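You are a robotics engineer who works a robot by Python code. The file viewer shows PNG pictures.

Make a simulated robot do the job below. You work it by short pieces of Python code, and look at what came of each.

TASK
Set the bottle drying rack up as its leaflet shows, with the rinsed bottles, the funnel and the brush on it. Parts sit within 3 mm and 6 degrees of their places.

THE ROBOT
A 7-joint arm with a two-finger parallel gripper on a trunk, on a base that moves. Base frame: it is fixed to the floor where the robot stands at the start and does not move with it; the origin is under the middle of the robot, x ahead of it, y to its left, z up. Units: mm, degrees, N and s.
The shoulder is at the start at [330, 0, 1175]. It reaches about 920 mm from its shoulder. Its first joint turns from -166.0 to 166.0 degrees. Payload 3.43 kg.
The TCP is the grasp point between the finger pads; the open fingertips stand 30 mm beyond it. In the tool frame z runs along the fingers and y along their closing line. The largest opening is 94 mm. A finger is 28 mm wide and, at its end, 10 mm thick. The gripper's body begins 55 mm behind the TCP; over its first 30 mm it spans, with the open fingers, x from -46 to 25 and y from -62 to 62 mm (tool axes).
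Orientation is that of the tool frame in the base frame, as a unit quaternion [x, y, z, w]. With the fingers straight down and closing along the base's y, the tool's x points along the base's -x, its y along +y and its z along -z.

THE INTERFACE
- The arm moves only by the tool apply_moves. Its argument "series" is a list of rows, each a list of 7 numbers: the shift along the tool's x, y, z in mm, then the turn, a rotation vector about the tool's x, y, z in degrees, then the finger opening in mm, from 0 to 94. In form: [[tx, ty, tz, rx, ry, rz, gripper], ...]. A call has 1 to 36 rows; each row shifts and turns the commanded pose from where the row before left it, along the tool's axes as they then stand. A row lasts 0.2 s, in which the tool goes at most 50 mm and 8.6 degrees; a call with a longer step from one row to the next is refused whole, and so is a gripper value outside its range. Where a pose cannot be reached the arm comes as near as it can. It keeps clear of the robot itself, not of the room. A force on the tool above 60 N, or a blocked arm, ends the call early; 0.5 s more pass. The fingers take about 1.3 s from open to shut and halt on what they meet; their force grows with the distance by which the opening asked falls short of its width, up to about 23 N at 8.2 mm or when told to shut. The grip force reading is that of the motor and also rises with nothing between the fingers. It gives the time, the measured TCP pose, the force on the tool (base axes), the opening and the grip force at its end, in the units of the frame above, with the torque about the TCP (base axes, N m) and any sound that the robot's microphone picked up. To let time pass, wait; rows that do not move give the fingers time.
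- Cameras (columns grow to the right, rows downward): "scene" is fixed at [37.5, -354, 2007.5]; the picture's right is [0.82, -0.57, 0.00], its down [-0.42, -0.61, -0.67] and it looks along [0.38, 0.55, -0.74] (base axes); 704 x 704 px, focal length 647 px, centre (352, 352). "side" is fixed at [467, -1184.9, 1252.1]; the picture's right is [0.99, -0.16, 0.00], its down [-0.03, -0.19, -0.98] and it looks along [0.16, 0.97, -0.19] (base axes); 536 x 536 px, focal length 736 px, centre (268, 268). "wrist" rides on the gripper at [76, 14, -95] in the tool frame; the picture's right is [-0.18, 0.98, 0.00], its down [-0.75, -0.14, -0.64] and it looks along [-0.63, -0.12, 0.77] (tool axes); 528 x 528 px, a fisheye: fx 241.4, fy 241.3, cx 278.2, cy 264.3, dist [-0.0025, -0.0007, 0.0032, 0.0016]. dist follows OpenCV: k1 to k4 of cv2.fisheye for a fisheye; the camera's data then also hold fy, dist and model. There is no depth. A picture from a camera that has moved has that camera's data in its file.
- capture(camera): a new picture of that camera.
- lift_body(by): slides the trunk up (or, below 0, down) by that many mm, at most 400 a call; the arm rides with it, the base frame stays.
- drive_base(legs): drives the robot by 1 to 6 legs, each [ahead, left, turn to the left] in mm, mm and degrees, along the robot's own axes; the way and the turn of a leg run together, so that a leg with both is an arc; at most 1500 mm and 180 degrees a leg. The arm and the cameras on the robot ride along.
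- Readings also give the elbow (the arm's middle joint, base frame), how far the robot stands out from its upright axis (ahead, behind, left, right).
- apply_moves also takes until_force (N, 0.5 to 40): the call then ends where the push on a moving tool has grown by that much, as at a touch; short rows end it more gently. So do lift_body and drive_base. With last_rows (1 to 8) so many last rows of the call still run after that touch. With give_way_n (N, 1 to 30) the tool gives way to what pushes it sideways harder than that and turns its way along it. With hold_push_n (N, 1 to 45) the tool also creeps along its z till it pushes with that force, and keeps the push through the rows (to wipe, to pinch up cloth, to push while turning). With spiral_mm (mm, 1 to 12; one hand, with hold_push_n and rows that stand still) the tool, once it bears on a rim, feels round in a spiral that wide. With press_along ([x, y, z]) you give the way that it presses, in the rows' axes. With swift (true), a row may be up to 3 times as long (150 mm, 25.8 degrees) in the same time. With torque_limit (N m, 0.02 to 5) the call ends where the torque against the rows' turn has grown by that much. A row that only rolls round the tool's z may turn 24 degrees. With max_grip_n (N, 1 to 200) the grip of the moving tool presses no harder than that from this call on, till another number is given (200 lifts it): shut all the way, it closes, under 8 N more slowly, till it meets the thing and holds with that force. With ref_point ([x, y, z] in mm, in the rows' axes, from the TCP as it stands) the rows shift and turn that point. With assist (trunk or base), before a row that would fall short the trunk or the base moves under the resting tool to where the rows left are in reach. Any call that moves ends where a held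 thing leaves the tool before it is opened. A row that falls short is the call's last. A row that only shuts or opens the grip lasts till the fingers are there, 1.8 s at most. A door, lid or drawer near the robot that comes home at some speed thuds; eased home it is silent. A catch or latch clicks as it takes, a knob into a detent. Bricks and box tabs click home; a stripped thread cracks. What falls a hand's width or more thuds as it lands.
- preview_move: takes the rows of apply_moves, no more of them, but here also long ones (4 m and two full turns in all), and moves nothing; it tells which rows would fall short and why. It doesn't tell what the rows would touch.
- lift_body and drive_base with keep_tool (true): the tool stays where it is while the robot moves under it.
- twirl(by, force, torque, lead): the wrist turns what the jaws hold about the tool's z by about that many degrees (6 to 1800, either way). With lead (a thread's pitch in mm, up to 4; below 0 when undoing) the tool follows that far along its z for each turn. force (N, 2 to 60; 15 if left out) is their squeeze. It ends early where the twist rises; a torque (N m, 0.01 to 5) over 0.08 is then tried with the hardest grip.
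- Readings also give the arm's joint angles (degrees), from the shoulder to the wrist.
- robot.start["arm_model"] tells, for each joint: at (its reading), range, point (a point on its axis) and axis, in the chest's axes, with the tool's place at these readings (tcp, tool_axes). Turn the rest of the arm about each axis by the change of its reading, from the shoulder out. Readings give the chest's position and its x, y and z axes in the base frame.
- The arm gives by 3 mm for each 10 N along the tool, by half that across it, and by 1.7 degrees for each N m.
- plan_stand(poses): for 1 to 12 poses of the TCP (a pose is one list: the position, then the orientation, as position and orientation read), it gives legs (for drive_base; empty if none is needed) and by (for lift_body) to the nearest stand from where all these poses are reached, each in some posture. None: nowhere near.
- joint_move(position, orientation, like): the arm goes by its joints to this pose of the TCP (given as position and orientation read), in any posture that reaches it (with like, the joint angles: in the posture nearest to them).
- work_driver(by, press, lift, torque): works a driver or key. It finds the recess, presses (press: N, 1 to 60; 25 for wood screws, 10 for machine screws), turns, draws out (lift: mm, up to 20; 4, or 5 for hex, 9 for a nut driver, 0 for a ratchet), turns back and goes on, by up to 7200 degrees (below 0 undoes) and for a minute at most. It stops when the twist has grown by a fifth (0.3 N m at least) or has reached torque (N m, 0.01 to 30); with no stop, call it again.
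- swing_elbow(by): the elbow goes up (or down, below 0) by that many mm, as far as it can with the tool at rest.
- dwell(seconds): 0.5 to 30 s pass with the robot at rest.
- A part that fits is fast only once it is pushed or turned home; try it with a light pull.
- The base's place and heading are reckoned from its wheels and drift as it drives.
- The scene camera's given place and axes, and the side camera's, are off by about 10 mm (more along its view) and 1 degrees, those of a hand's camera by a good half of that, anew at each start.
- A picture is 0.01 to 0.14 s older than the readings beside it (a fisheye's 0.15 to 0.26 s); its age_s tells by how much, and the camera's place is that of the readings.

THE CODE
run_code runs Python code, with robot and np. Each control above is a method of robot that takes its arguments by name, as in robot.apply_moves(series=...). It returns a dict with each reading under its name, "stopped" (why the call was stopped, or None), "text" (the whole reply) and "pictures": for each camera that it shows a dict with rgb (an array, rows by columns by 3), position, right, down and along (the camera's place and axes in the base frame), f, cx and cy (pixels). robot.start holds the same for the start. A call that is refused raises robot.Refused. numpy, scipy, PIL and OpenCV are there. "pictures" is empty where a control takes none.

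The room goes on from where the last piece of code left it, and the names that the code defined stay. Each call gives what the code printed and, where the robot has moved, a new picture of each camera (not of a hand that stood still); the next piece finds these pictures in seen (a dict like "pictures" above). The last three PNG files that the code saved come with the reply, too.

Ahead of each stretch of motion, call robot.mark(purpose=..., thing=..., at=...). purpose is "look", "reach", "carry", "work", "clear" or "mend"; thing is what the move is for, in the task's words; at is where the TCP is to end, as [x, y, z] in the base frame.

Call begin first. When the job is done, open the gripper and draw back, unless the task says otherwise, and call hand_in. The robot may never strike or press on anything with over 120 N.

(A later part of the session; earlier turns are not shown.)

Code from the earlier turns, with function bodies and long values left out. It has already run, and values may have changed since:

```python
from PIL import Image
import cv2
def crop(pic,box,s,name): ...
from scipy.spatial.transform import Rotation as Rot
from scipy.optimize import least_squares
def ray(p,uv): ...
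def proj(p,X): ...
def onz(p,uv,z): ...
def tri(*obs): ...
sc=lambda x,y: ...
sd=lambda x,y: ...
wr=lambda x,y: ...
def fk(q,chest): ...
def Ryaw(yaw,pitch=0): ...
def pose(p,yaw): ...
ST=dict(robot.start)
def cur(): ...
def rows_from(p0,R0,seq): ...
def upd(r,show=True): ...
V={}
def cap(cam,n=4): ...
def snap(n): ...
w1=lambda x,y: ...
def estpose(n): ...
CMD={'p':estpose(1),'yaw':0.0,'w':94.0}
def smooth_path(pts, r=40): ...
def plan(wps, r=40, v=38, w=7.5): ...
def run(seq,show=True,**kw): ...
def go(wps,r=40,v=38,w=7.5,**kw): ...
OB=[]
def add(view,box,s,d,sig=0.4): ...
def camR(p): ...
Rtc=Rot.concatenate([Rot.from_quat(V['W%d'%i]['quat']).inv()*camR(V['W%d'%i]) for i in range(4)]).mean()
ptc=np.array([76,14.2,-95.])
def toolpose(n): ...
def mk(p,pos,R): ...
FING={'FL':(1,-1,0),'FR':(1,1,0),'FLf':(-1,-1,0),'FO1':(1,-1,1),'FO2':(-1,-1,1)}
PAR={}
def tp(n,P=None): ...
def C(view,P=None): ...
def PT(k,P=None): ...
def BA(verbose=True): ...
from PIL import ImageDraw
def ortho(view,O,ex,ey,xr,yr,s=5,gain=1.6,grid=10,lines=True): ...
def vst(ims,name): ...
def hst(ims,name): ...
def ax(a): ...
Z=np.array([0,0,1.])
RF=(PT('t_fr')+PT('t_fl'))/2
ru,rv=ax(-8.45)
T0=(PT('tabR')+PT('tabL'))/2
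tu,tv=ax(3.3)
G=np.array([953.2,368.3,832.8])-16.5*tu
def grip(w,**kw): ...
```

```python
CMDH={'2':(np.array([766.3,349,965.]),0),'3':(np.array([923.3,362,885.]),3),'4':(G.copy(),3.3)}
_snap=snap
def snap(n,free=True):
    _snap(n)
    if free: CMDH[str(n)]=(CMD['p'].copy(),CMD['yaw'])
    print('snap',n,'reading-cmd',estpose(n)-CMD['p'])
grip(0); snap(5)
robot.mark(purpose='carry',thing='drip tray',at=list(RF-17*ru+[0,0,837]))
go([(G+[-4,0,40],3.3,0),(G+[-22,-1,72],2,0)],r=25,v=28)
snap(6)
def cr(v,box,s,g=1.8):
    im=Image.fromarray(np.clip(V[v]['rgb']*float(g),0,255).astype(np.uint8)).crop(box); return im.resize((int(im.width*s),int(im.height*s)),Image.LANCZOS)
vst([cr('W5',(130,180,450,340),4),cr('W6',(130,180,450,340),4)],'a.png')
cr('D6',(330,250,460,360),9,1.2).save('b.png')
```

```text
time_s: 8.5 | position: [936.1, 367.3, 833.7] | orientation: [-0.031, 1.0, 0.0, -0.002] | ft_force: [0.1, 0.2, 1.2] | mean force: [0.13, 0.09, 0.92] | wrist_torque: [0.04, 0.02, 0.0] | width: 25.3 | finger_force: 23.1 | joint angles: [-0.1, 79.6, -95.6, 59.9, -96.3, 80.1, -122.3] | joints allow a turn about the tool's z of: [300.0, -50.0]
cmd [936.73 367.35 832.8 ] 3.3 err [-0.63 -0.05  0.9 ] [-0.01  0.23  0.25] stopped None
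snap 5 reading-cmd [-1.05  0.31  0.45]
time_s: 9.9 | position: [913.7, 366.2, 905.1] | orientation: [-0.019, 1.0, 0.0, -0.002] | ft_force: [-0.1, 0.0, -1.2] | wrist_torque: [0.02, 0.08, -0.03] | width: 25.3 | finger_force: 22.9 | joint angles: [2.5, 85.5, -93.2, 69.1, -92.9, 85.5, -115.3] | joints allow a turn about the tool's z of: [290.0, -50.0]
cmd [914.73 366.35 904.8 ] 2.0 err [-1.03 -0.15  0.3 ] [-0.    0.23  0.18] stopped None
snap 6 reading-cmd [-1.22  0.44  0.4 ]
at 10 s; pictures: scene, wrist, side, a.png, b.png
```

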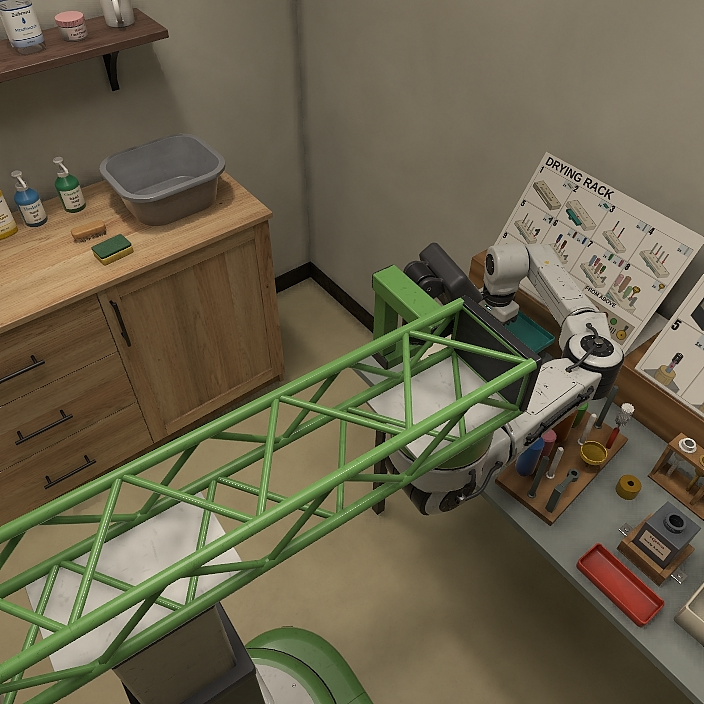

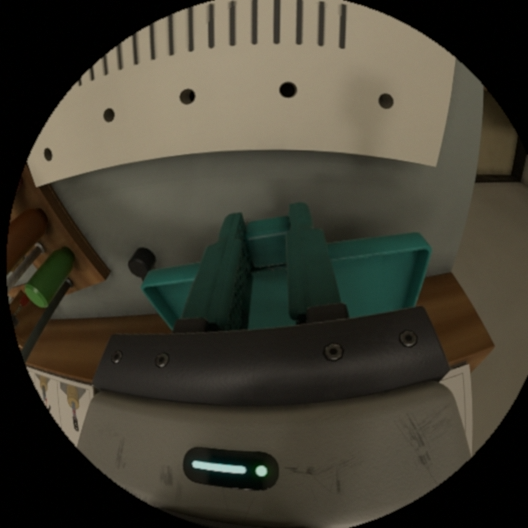

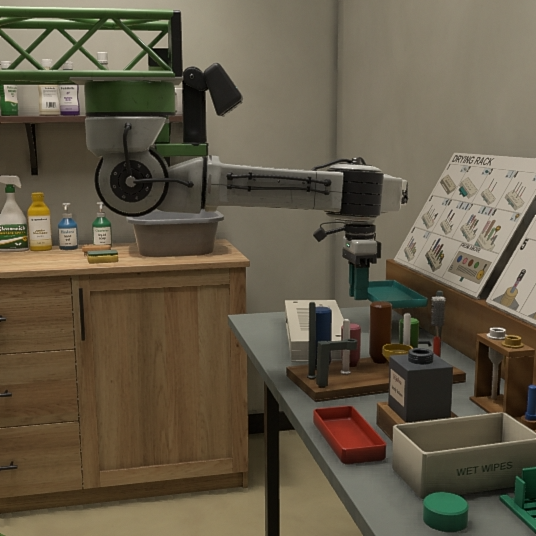

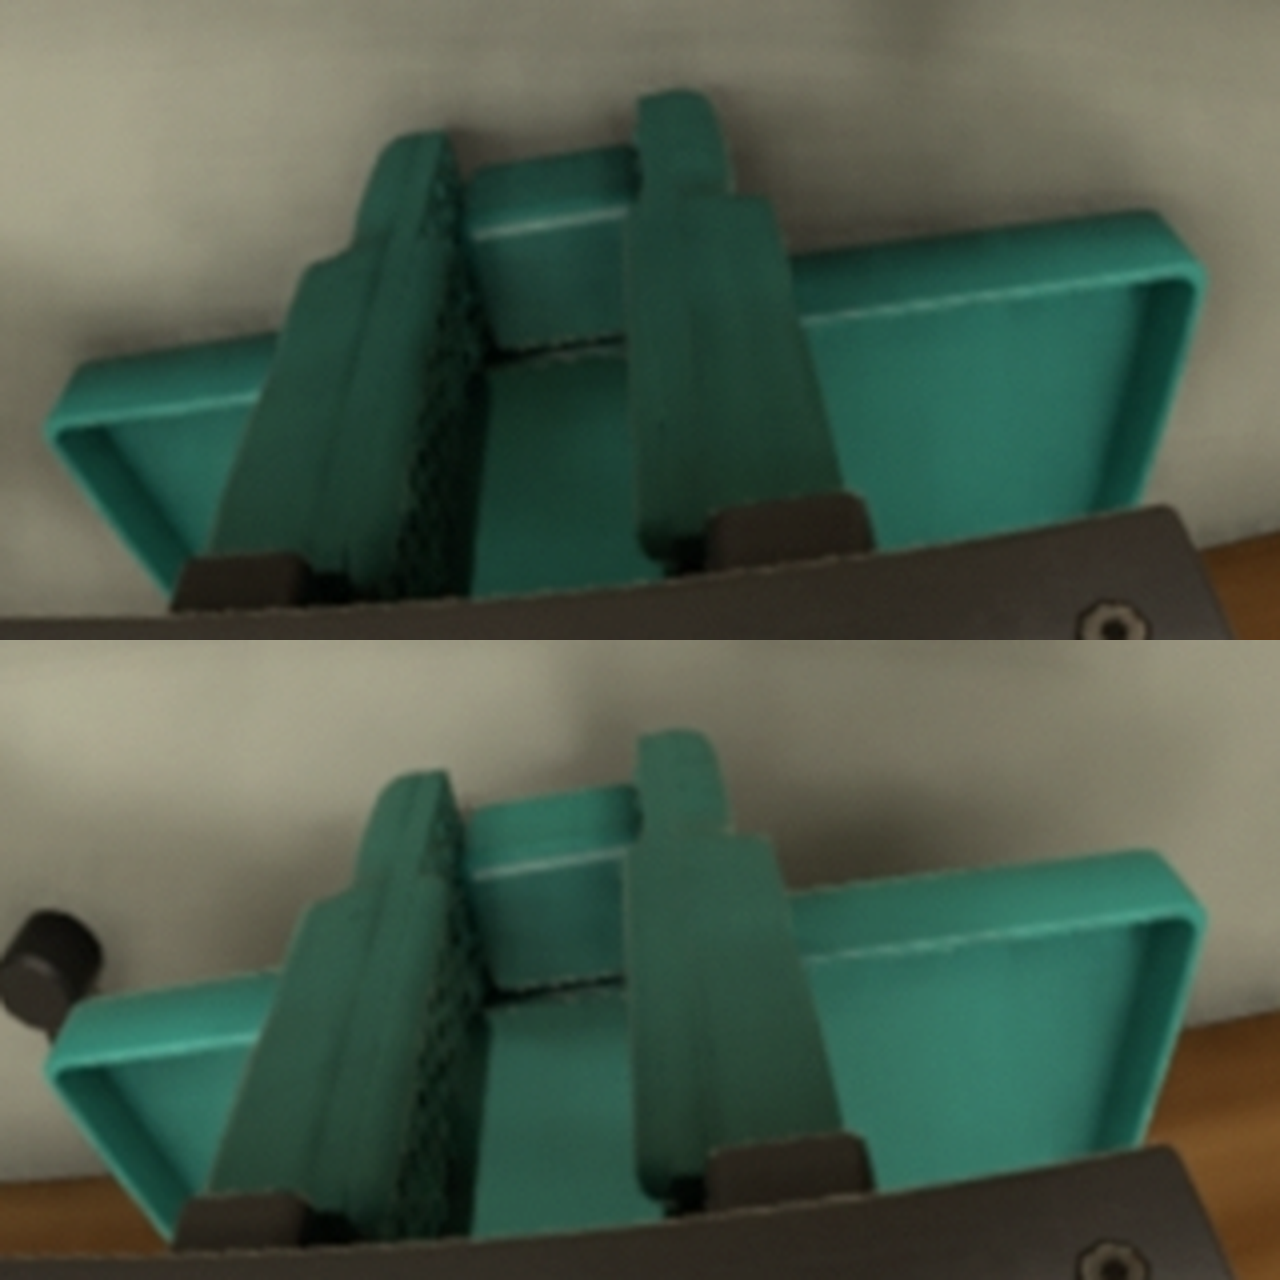

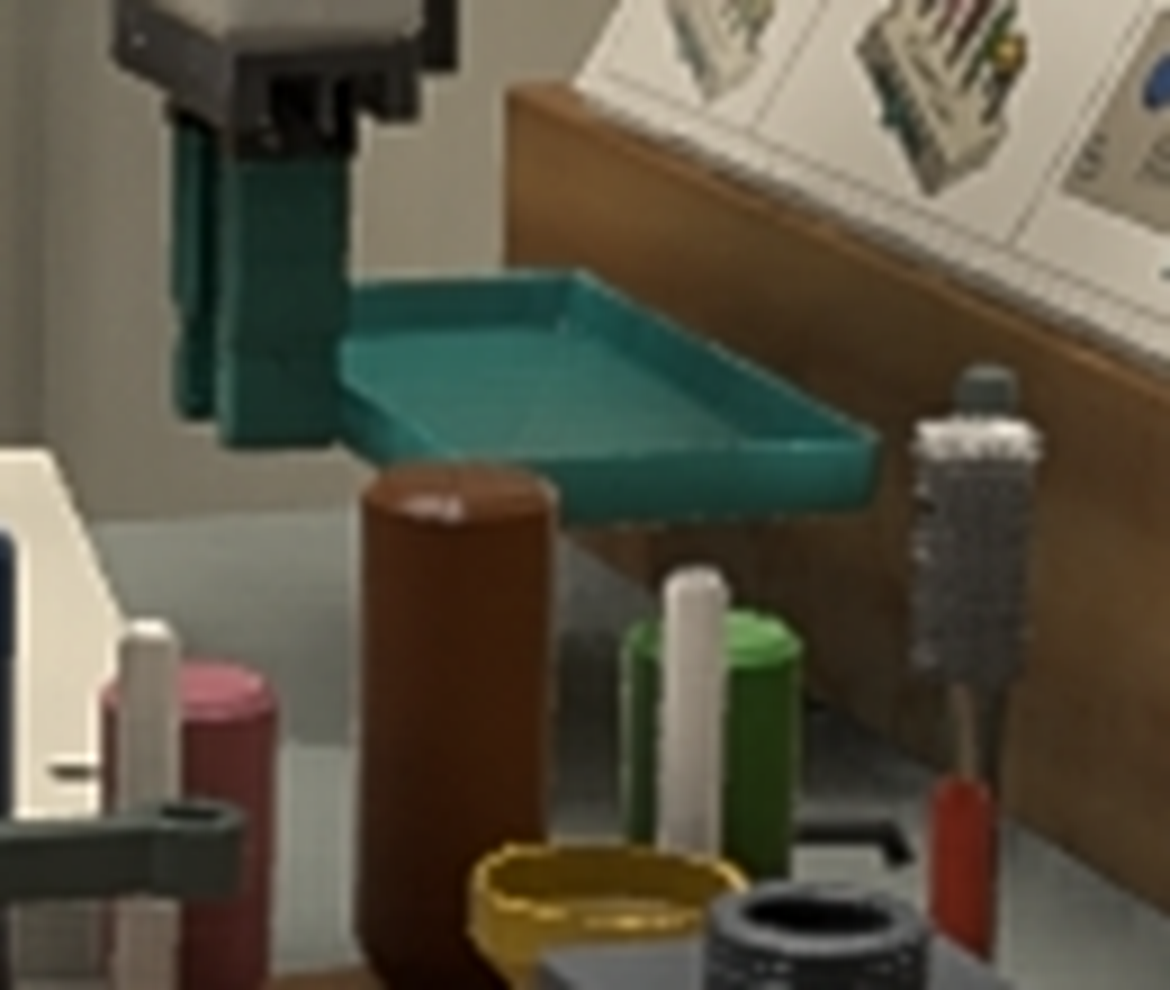

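```python
PRE=RF-136*ru+[0,0,837.2]
go([(PRE-6*ru+[0,0,66],-8.45,0),(PRE,-8.45,0)],r=35,v=38)
snap(7); print(ST['elbow'])
cr('D7',(215,300,325,380),12,1.3).save('b.png')
cr('W7',(0,100,528,380),2.6).save('a.png')
```

```text
time_s: 12.8 | position: [614.6, 358.5, 838.7] | orientation: [0.071, 0.997, 0.0, -0.001] | ft_force: [0.1, -0.1, -0.8] | wrist_torque: [0.02, 0.0, 0.03] | width: 25.3 | finger_force: 23.0 | joint angles: [-2.7, 77.3, -101.1, 114.3, -106.2, 85.3, -52.8] | joints allow a turn about the tool's z of: [240.0, -120.0]
cmd [615.21 359.3  837.2 ] -8.45 err [-0.61 -0.8   1.5 ] [0.01 0.11 0.3 ] stopped None
snap 7 reading-cmd [-1.1  -0.21  1.23]
[798.2, 86.1, 1081.7]
at 13 s; pictures: scene, wrist, side, b.png, a.png
```

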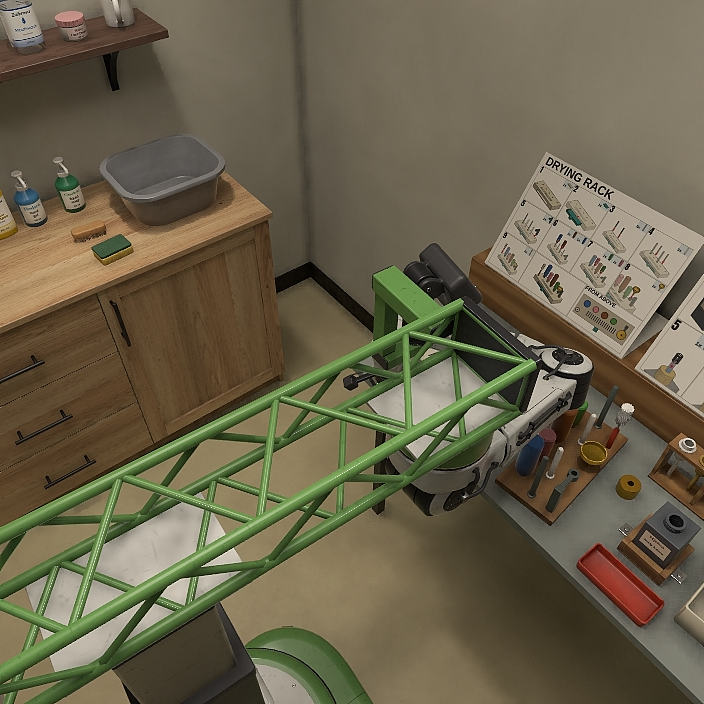

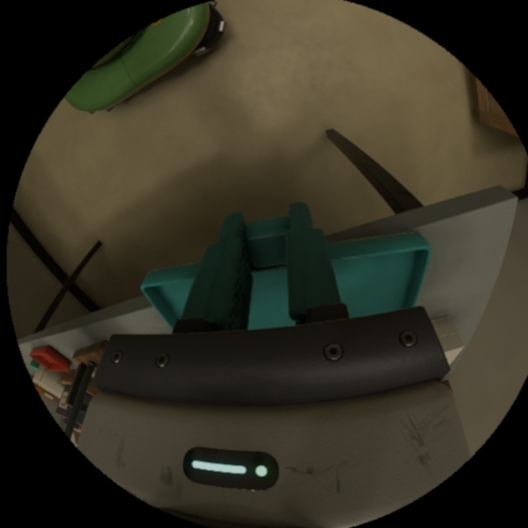

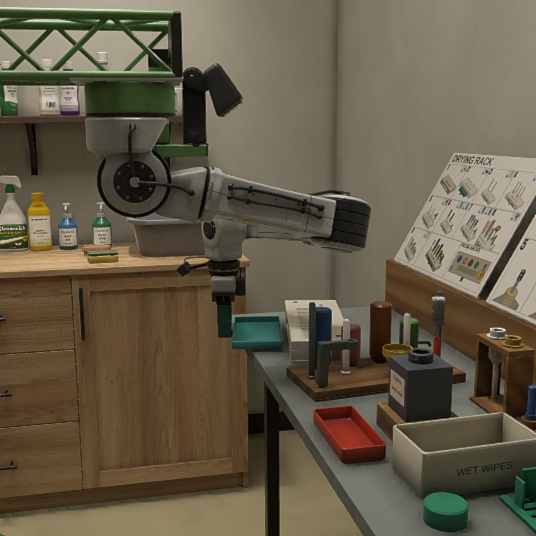

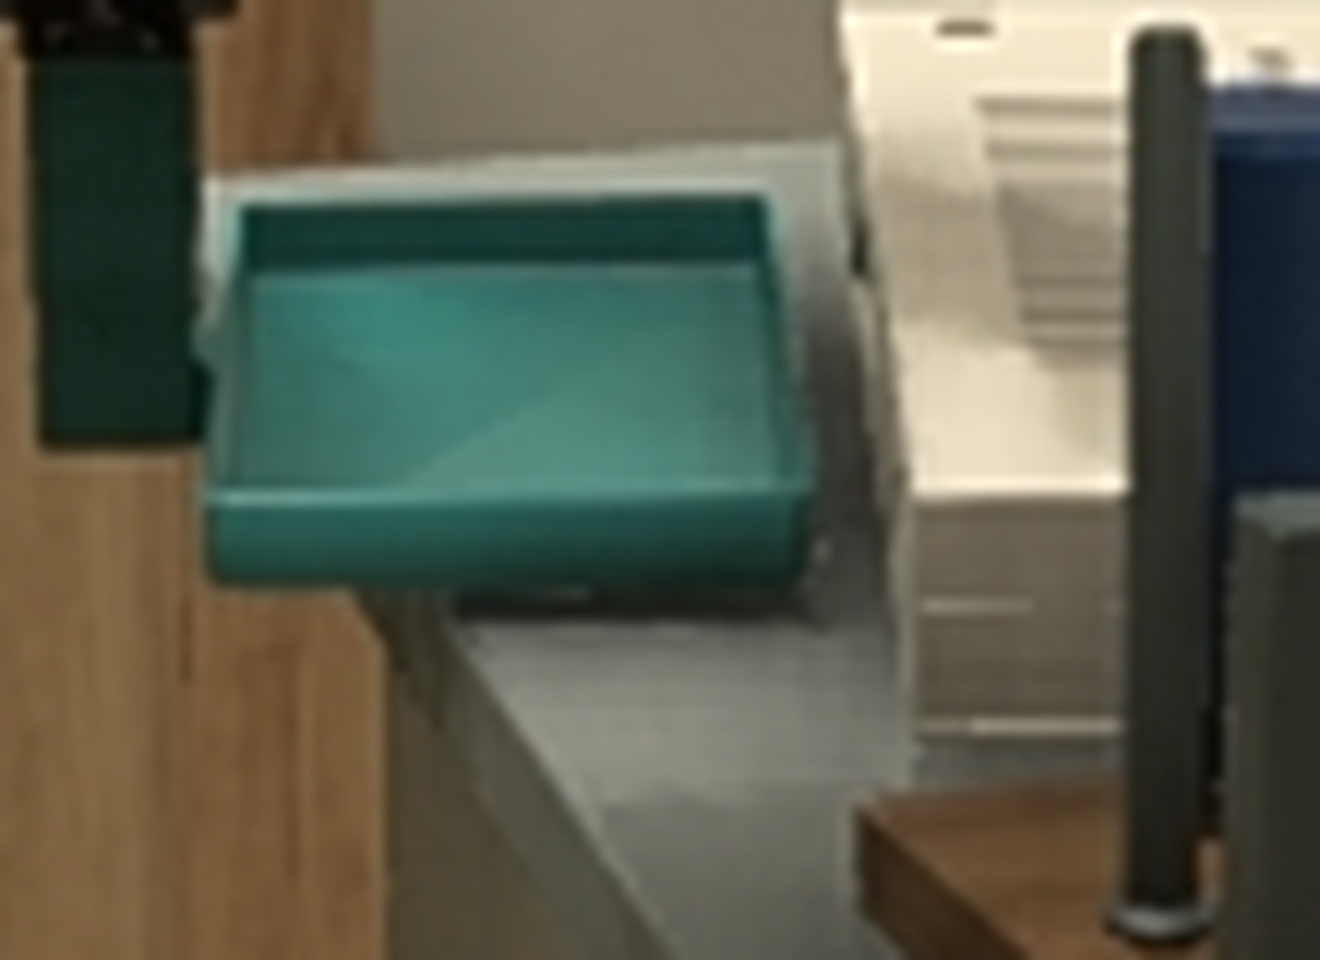

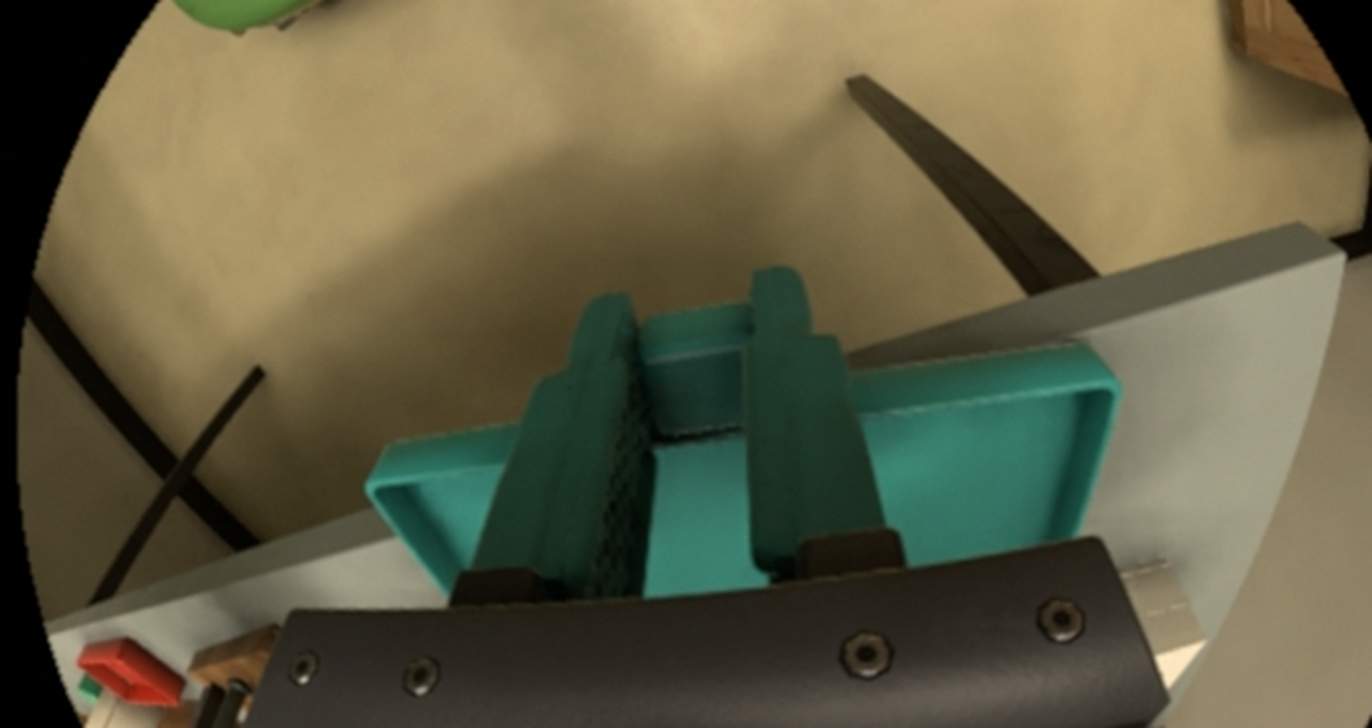

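```python
def toolpose(n):
    p=V['W'+n]; R=Rot.concatenate([Rot.from_quat(p['quat']),camR(p)*Rtc.inv()]).mean()
    t=(p['tcp']+p['position']-R.apply([76.6,14.8,-95.3]))/2
    if n in CMDH: t=(t+CMDH[n][0])/2
    return t,R
for k in [k for k in V if isinstance(k,tuple)]: del V[k]
def findhole(view,X,rad=4.3,s=8):
    p=C(view); h=rad*2.0; g=(np.arange(int(2*h*s))+.5)/s-h
    Q=np.array(X)+g[None,:,None]*np.array([1,0,0.])+g[:,None,None]*np.array([0,1,0.])
    uv=(proj(p,Q)-.5).astype(np.float32); im=cv2.remap(p['rgb'],uv[...,0],uv[...,1],cv2.INTER_CUBIC).astype(float)[...,0]
    bg=np.percentile(im,70); m=(im<bg*0.7).astype(np.uint8)
    n,lab,st,ce=cv2.connectedComponentsWithStats(m); l=lab[len(g)//2,len(g)//2]
    if l==0: return None
    mm=lab==l
    if mm[0].any() or mm[-1].any() or mm[:,0].any() or mm[:,-1].any(): return None
    c=Q[mm].mean(0); return c,2*np.sqrt(mm.sum()/np.pi)/s,proj(p,c)
def autoholes(view,names=('t_h1','t_h2','t_h3','t_h4','t_ha','t_hb'),keep=True):
    for k in names:
        f=findhole(view,PT(k),6.5 if k=='t_hb' else 4.6)
        if f is None: continue
        print(view,k,f[0]-PT(k),'dia %.1f'%f[1])
        if keep:
            OB[:]=[o for o in OB if not(o[0]==view and o[1]==k)]; OB.append((view,k,f[2],0.3))
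for v in ('W2','W3','W6'): autoholes(v)
OB[:]=[o for o in OB if not(o[1] in('g_fr','g_fl') and o[0] in('W1','W2'))]
add('W7',(0,100),2.6,dict(t_fl=(1205,641,.6),g_fl=(1168,562,.8),g_tc=(1345,257,.5)))
add('W4',(150,130),5,dict(FL=(385,428),FR=(777,361),tabR=(514,690,.8),tabL=(718,661,.8)))
add('W4',(0,0),1,dict(t_h2=(291,24.7,.8),t_bl=(512,184,.8)))
add('W6',(130,180),4,dict(FL=(445,131),FR=(637,98)))
add('W6',(0,0),1,dict(t_bl=(438,166,.8)))
add('D7',(215,300),12,dict(FO1=(40,447,.5)))
BA(False); print({k:PAR[k] for k in('W','F','zt','zg','zb')},[ (n,tp(n)[0]-CMDH[n][0]) for n in '23467'])
RF=(PT('t_fr')+PT('t_fl'))/2; RF[2]=0; print(RF,(tp(7)[0]-RF)@ru,(tp(7)[0]-RF)@rv)
for a,b in (('t_fr','t_fl'),('t_br','t_bl'),('t_h4','t_h1')):
    d=PT(b)-PT(a); print(np.degrees(np.arctan2(-d[0],d[1])),np.linalg.norm(d))
vst([ortho('D7',RF+o*rv,ru,Z,(-160,40),(790,850),6,1.3,lines=True) for o in(100,172,-98)],'a.png')
ortho('W7',RF+[0,0,822.5],rv,ru,(-115,115),(-160,-50),6,1.6).save('b.png')
```

```text
W2 t_h1 [ 1.01  0.05 -0.  ] dia 10.1
W2 t_h3 [ 1.21  0.03 -0.  ] dia 10.4
W2 t_ha [ 0.9   0.32 -0.  ] dia 11.9
W2 t_hb [ 1.07 -0.05 -0.  ] dia 12.8
W3 t_h1 [-0.01 -0.15 -0.  ] dia 10.4
W3 t_h2 [-0.07 -0.2  -0.  ] dia 10.5
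W3 t_h3 [-0.03 -0.26 -0.  ] dia 10.5
W3 t_h4 [-0.06 -0.12 -0.  ] dia 10.4
W6 t_h1 [-2.59  0.34 -0.  ] dia 10.6
W6 t_h2 [-2.76 -0.45 -0.  ] dia 10.5
W6 t_h3 [-2.73 -1.24 -0.  ] dia 10.6
W6 t_h4 [-2.79 -1.8  -0.  ] dia 10.5
rms px 0.25066284574497444
  big W6 t_bl [-1.76  0.71]
{'W': array([-2.77,  4.32,  5.4 ,  0.33, -0.76, -0.44]), 'F': array([-0.36,  1.06, -0.19, -0.09]), 'zt': array([842.65]), 'zg': array([800.51]), 'zb': array([815.96])} [('2', array([-0.3 , -0.65, -0.06])), ('3', array([-1.52,  0.16,  0.9 ])), ('4', array([ 0.01,  0.39, -0.12])), ('6', array([ 0.66,  0.36, -0.7 ])), ('7', array([-0.5 , -0.04,  0.5 ]))]
[749.61 338.51   0.  ] -136.48857158923187 -0.6950653307245187
-8.230155984913749 339.9846353213094
-8.1796534949696 342.3273643097837
-8.383356718334417 180.51205325203455
at 13 s; pictures: a.png, b.png
```

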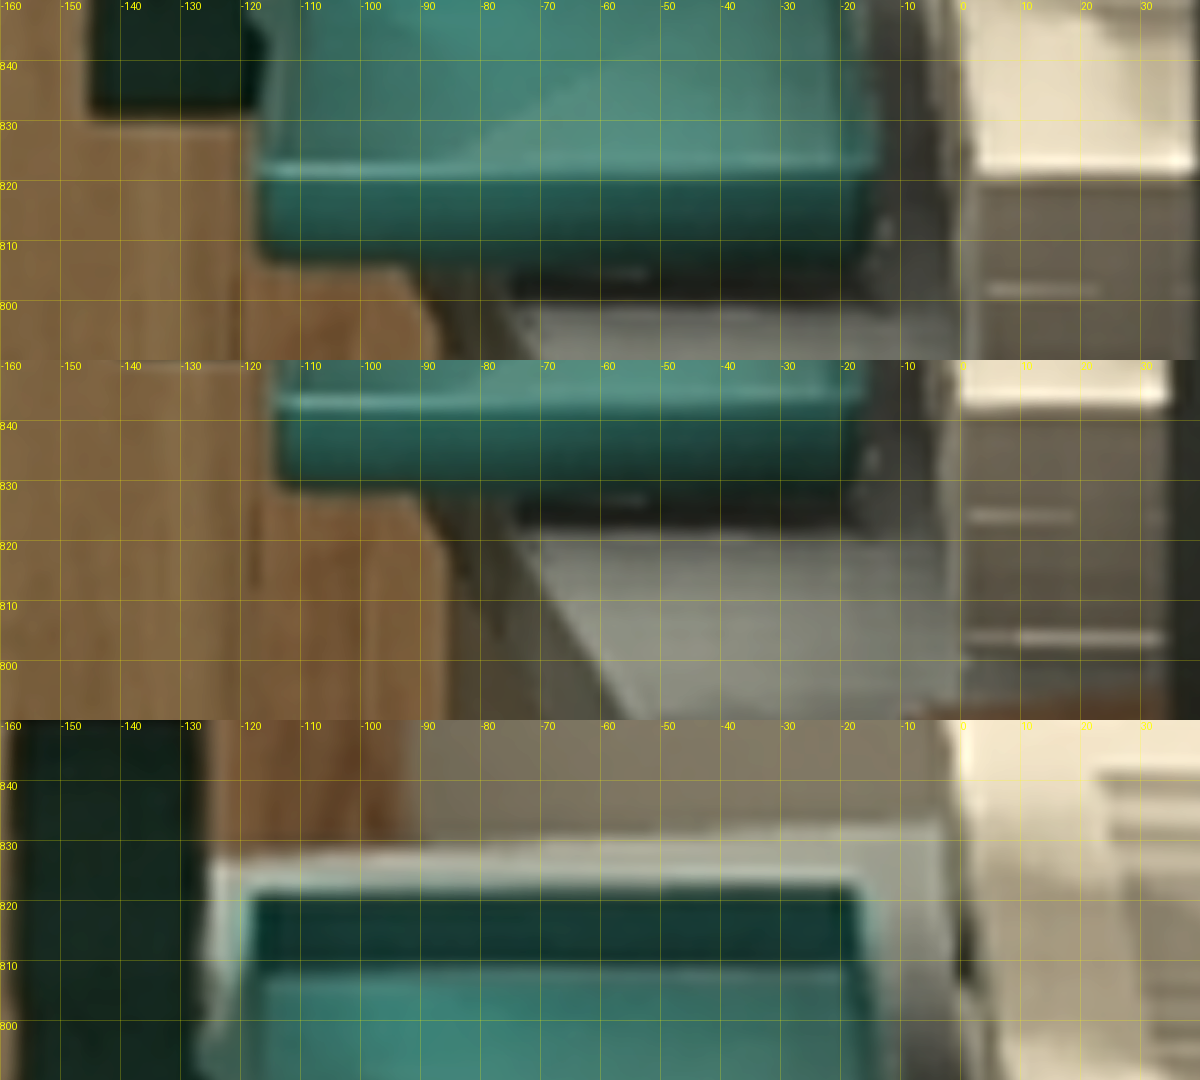

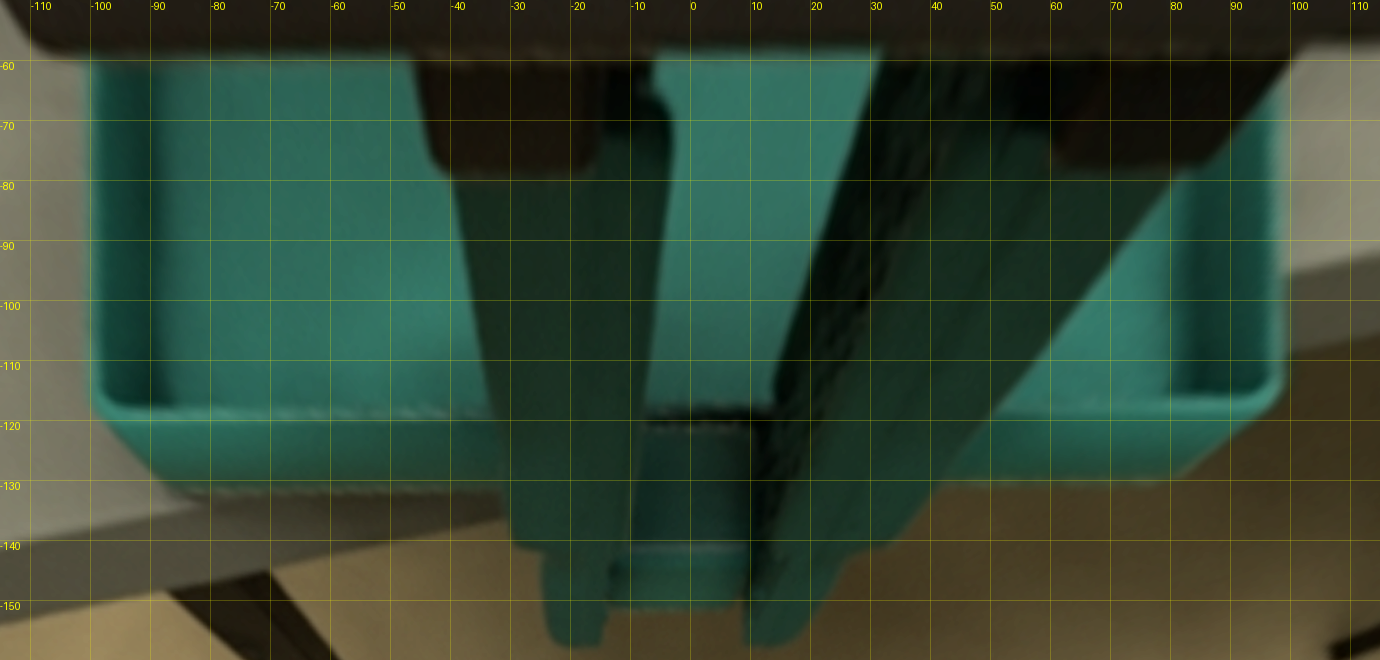

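```python
import time
time.sleep(0.5)
p=cap('wrist')
a=V['W7']['rgb'].astype(np.float32).mean(2);b=p['rgb'].astype(np.float32).mean(2)
for box in [(470,170,528,230),(430,305,470,360),(20,335,90,400)]:
    A=a[box[1]:box[3],box[0]:box[2]].copy();B=b[box[1]:box[3],box[0]:box[2]].copy()
    print(cv2.findTransformECC(A,B,np.eye(2,3,dtype=np.float32),cv2.MOTION_TRANSLATION)[1][:,2],np.abs(A-B).max())
print(p['position'],V['W7']['position'],p['age_s'])
```

```text
[-0.01 -0.01] 1.9999962
[0.01 0.  ] 1.6666641
[-0.01 -0.01] 2.0
[540.6 384.6 933.3] [540.6 384.6 933.3] 0.207
at 13 s; pictures: none, as the robot has not moved
```

```python
def shift(va,vb,boxes):
    a=V[va]['rgb'].astype(np.float32).mean(2);b=V[vb]['rgb'].astype(np.float32).mean(2)
    for box in boxes:
        A=a[box[1]:box[3],box[0]:box[2]].copy();B=b[box[1]:box[3],box[0]:box[2]].copy()
        try: print(box,cv2.findTransformECC(A,B,np.eye(2,3,dtype=np.float32),cv2.MOTION_TRANSLATION)[1][:,2])
        except Exception as e: print(box,'fail')
shift('W4','W5',[(265,3,320,50),(75,265,125,335),(490,165,520,200),(460,290,510,340)])
```

```text
(265, 3, 320, 50) [2.26 1.05]
(75, 265, 125, 335) [ 0.8  -0.37]
(490, 165, 520, 200) [-0.26  0.04]
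(460, 290, 510, 340) [-0.1  -0.35]
at 13 s; pictures: none, as the robot has not moved
```

```python
ru,rv=ax(-8.3)
robot.mark(purpose='work',thing='drip tray',at=list(RF-17*ru+[0,0,836]))
A=CMD['p']+0.9*rv+[0,0,-1.2]
seq=[(A+d*ru,-8.7,0) for d in [4,8,12,15,18,21]+list(np.linspace(25,113,19))+[116,118,119.5]]
r=run(seq,until_force=3)
snap(8,r['stopped'] is None)
cr('D8',(215,300,325,380),12,1.3).save('b.png')
cr('W8',(0,100,528,380),2.6).save('a.png')
```

```text
time_s: 14.5 | position: [629.2, 356.5, 836.2] | orientation: [0.075, 0.997, 0.0, -0.001] | ft_force: [0.2, -0.5, -0.8] | wrist_torque: [0.05, 0.03, 0.03] | width: 25.3 | finger_force: 22.8 | joint angles: [-1.1, 77.7, -101.4, 113.3, -105.8, 84.6, -54.9] | joints allow a turn about the tool's z of: [240.0, -120.0] | stopped in row 6: the force on the tool changed by as much as was asked; the commanded pose now lies on the row's line, as far along as the tool got
cmd [733.33 341.16 836.  ] -8.7 err [-104.13   15.34    0.2 ] [0.01 0.11 0.1 ] stopped stopped in row 6: the force on the tool changed by as much as was asked; the commanded pose now lies on the row's line, as far along as the tool got
snap 8 reading-cmd [-104.42   15.84    0.53]
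at 15 s; pictures: scene, wrist, side, b.png, a.png
```

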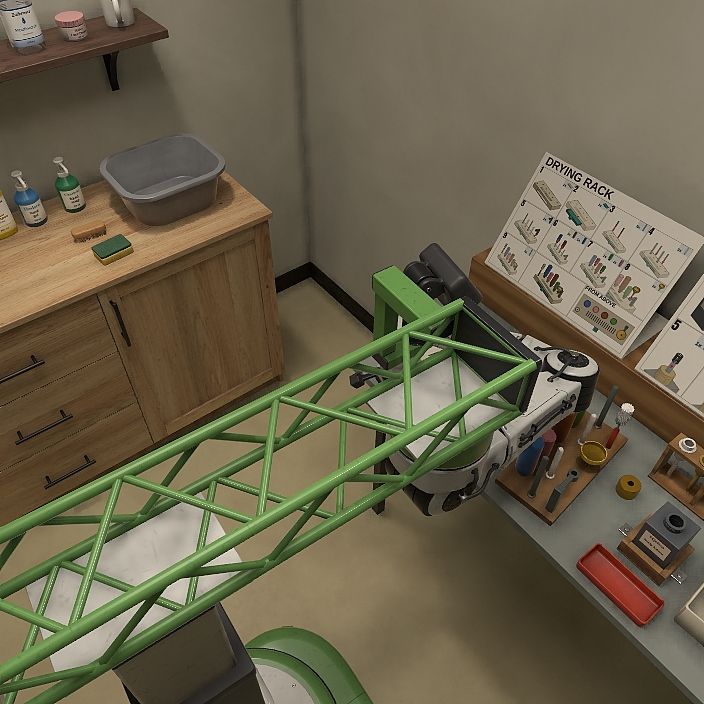

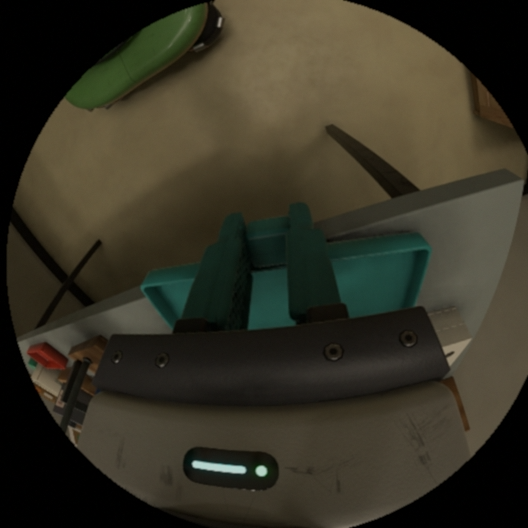

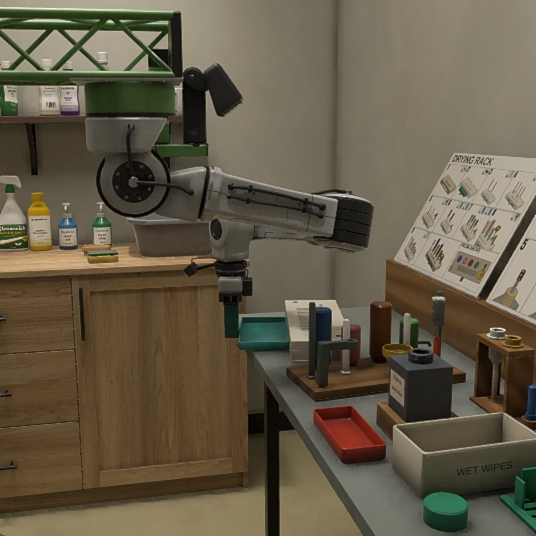

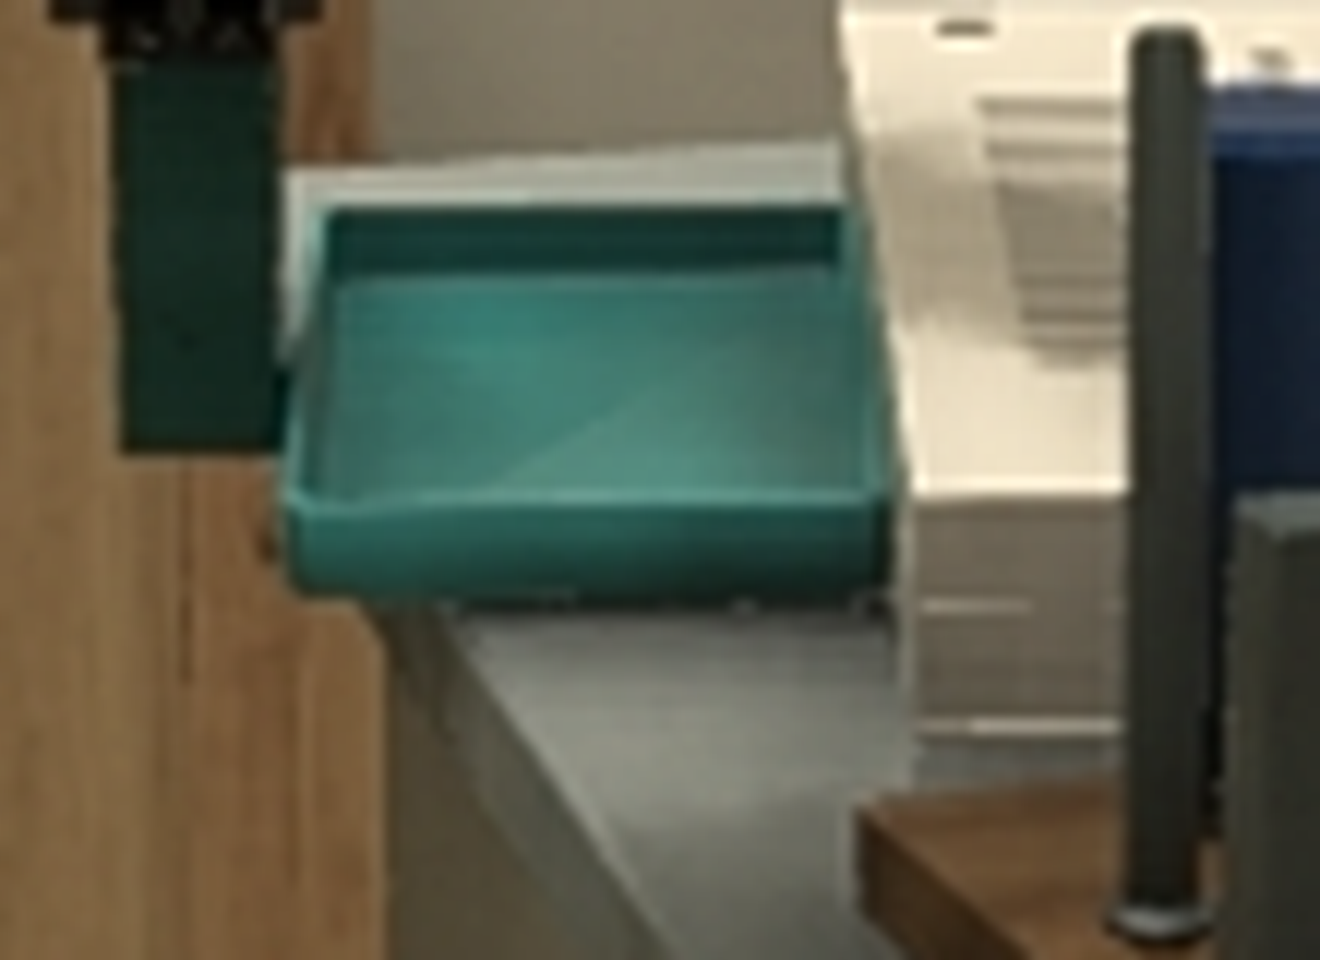

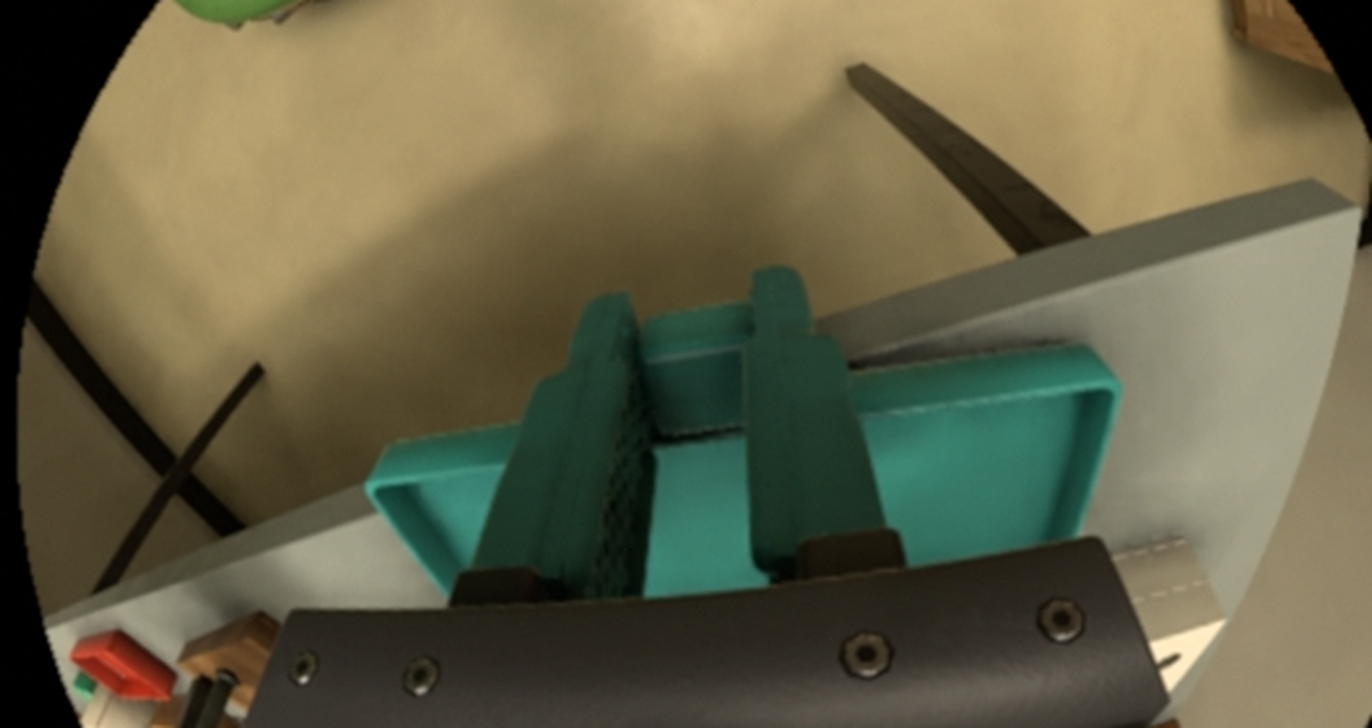

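```python
d=(estpose(8)+[0.5,0,0]-A)@ru; CMD['p']=A+d*ru; print(d); CMDH['8']=(CMD['p'].copy(),-8.7)
shift('D7','D8',[(283,296,308,312),(292,338,307,364)])
vst([ortho('D8',RF+o*rv,ru,Z,(-120,30),(795,850),8,1.5,lines=False,grid=5) for o in(100,170,-98)],'a.png')
hst([ortho(v,RF,rv,Z,(-185,-120),(790,850),10,1.8,lines=False,grid=5) for v in('W7','W8')],'b.png')
def prof(view,O,ex,xs,zs):
    p=C(view); X=np.array(O)+np.array(xs)[None,:,None]*ex+np.array(zs)[:,None,None]*Z
    uv=(proj(p,X)-.5).astype(np.float32); return cv2.remap(p['rgb'].astype(np.float32),uv[...,0],uv[...,1],cv2.INTER_LINEAR).mean(1)
zs=np.arange(796,846,1.)
a=prof('W0',RF,rv,np.arange(-70,95),zs); b=prof('W8',RF,rv,np.arange(-165,-140),zs); c=prof('D8',RF+100*rv,ru,np.arange(-50,-10),zs); e=prof('D8',RF+170*rv,ru,np.arange(3,30),zs)
for i,z in enumerate(zs): print(z,a[i].round(),b[i].round(),c[i].round(),e[i].round())
```

```text
14.383767566870858
(283, 296, 308, 312) [ 0.01 -0.05]
(292, 338, 307, 364) [-0.86  0.13]
796.0 [58. 56. 47.] [64. 63. 53.] [71. 73. 67.] [69. 66. 58.]
797.0 [58. 56. 47.] [62. 61. 52.] [67. 68. 62.] [67. 66. 59.]
798.0 [59. 56. 46.] [61. 59. 50.] [62. 63. 58.] [65. 64. 56.]
799.0 [59. 56. 47.] [59. 57. 47.] [55. 56. 51.] [63. 61. 53.]
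800.0 [60. 57. 47.] [56. 54. 44.] [47. 49. 44.] [67. 64. 55.]
801.0 [60. 57. 47.] [57. 53. 43.] [36. 40. 35.] [71. 67. 57.]
802.0 [61. 57. 47.] [62. 57. 46.] [26. 31. 26.] [91. 87. 76.]
803.0 [62. 57. 47.] [67. 62. 50.] [22. 29. 24.] [111. 106.  95.]
804.0 [62. 57. 47.] [68. 63. 50.] [18. 27. 23.] [94. 89. 78.]
805.0 [61. 57. 46.] [66. 60. 48.] [17. 29. 25.] [76. 71. 59.]
806.0 [60. 55. 45.] [65. 59. 46.] [17. 32. 27.] [73. 67. 56.]
807.0 [58. 53. 43.] [66. 60. 47.] [18. 34. 29.] [70. 65. 54.]
808.0 [57. 52. 41.] [68. 62. 49.] [18. 36. 31.] [71. 66. 55.]
809.0 [55. 50. 40.] [69. 63. 50.] [19. 39. 34.] [73. 68. 57.]
810.0 [54. 48. 38.] [71. 65. 51.] [21. 42. 37.] [72. 67. 56.]
811.0 [52. 47. 37.] [72. 66. 52.] [22. 45. 40.] [71. 66. 55.]
812.0 [52. 47. 37.] [74. 68. 53.] [23. 48. 43.] [71. 66. 55.]
813.0 [51. 46. 36.] [76. 69. 54.] [24. 51. 46.] [72. 66. 55.]
814.0 [51. 46. 36.] [77. 71. 55.] [26. 55. 50.] [74. 68. 57.]
815.0 [51. 46. 36.] [78. 72. 57.] [27. 58. 52.] [76. 70. 59.]
816.0 [51. 46. 36.] [79. 73. 57.] [26. 59. 53.] [76. 71. 59.]
817.0 [51. 46. 36.] [80. 73. 58.] [27. 60. 55.] [77. 71. 59.]
818.0 [51. 46. 36.] [80. 73. 58.] [31. 66. 60.] [77. 71. 60.]
819.0 [52. 46. 36.] [80. 73. 58.] [36. 73. 66.] [77. 71. 60.]
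820.0 [53. 48. 37.] [80. 73. 57.] [52. 91. 83.] [77. 72. 60.]
821.0 [55. 49. 38.] [81. 74. 58.] [ 69. 109. 100.] [78. 73. 61.]
822.0 [58. 52. 40.] [82. 75. 59.] [ 67. 107.  98.] [83. 77. 65.]
823.0 [61. 55. 43.] [85. 78. 62.] [ 64. 104.  95.] [90. 84. 72.]
824.0 [65. 59. 46.] [86. 79. 63.] [ 62. 101.  93.] [88. 82. 71.]
825.0 [69. 63. 49.] [83. 76. 60.] [61. 99. 90.] [82. 77. 65.]
826.0 [72. 66. 52.] [82. 75. 59.] [61. 99. 90.] [81. 75. 63.]
827.0 [75. 69. 54.] [82. 75. 59.] [61. 99. 90.] [81. 75. 63.]
828.0 [78. 71. 56.] [83. 76. 59.] [60. 98. 89.] [82. 76. 64.]
829.0 [79. 73. 57.] [83. 76. 60.] [60. 97. 88.] [82. 76. 64.]
830.0 [80. 73. 57.] [84. 77. 60.] [59. 96. 87.] [82. 76. 64.]
831.0 [80. 73. 58.] [85. 78. 61.] [58. 95. 86.] [82. 76. 64.]
832.0 [81. 74. 57.] [85. 78. 61.] [57. 94. 85.] [83. 76. 64.]
833.0 [80. 73. 57.] [86. 79. 61.] [57. 93. 84.] [83. 77. 65.]
834.0 [80. 73. 57.] [86. 79. 62.] [56. 92. 84.] [83. 77. 65.]
835.0 [80. 73. 56.] [87. 80. 63.] [55. 91. 83.] [84. 78. 66.]
836.0 [81. 73. 56.] [88. 81. 63.] [54. 91. 82.] [83. 77. 65.]
837.0 [82. 74. 57.] [89. 81. 64.] [54. 90. 81.] [82. 76. 64.]
838.0 [84. 76. 59.] [89. 81. 64.] [53. 90. 81.] [82. 75. 62.]
839.0 [88. 80. 62.] [89. 81. 64.] [53. 89. 81.] [82. 75. 62.]
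840.0 [94. 85. 67.] [90. 82. 64.] [52. 89. 80.] [93. 86. 71.]
841.0 [100.  91.  73.] [99. 90. 71.] [52. 88. 80.] [113. 105.  89.]
842.0 [107.  98.  79.] [121. 111.  90.] [52. 88. 80.] [142. 133. 115.]
843.0 [114. 105.  85.] [138. 128. 106.] [51. 87. 79.] [176. 167. 147.]
844.0 [121. 111.  91.] [143. 132. 109.] [50. 87. 78.] [190. 181. 160.]
845.0 [126. 116.  95.] [142. 130. 108.] [50. 86. 78.] [188. 178. 157.]
at 15 s; pictures: a.png, b.png
```

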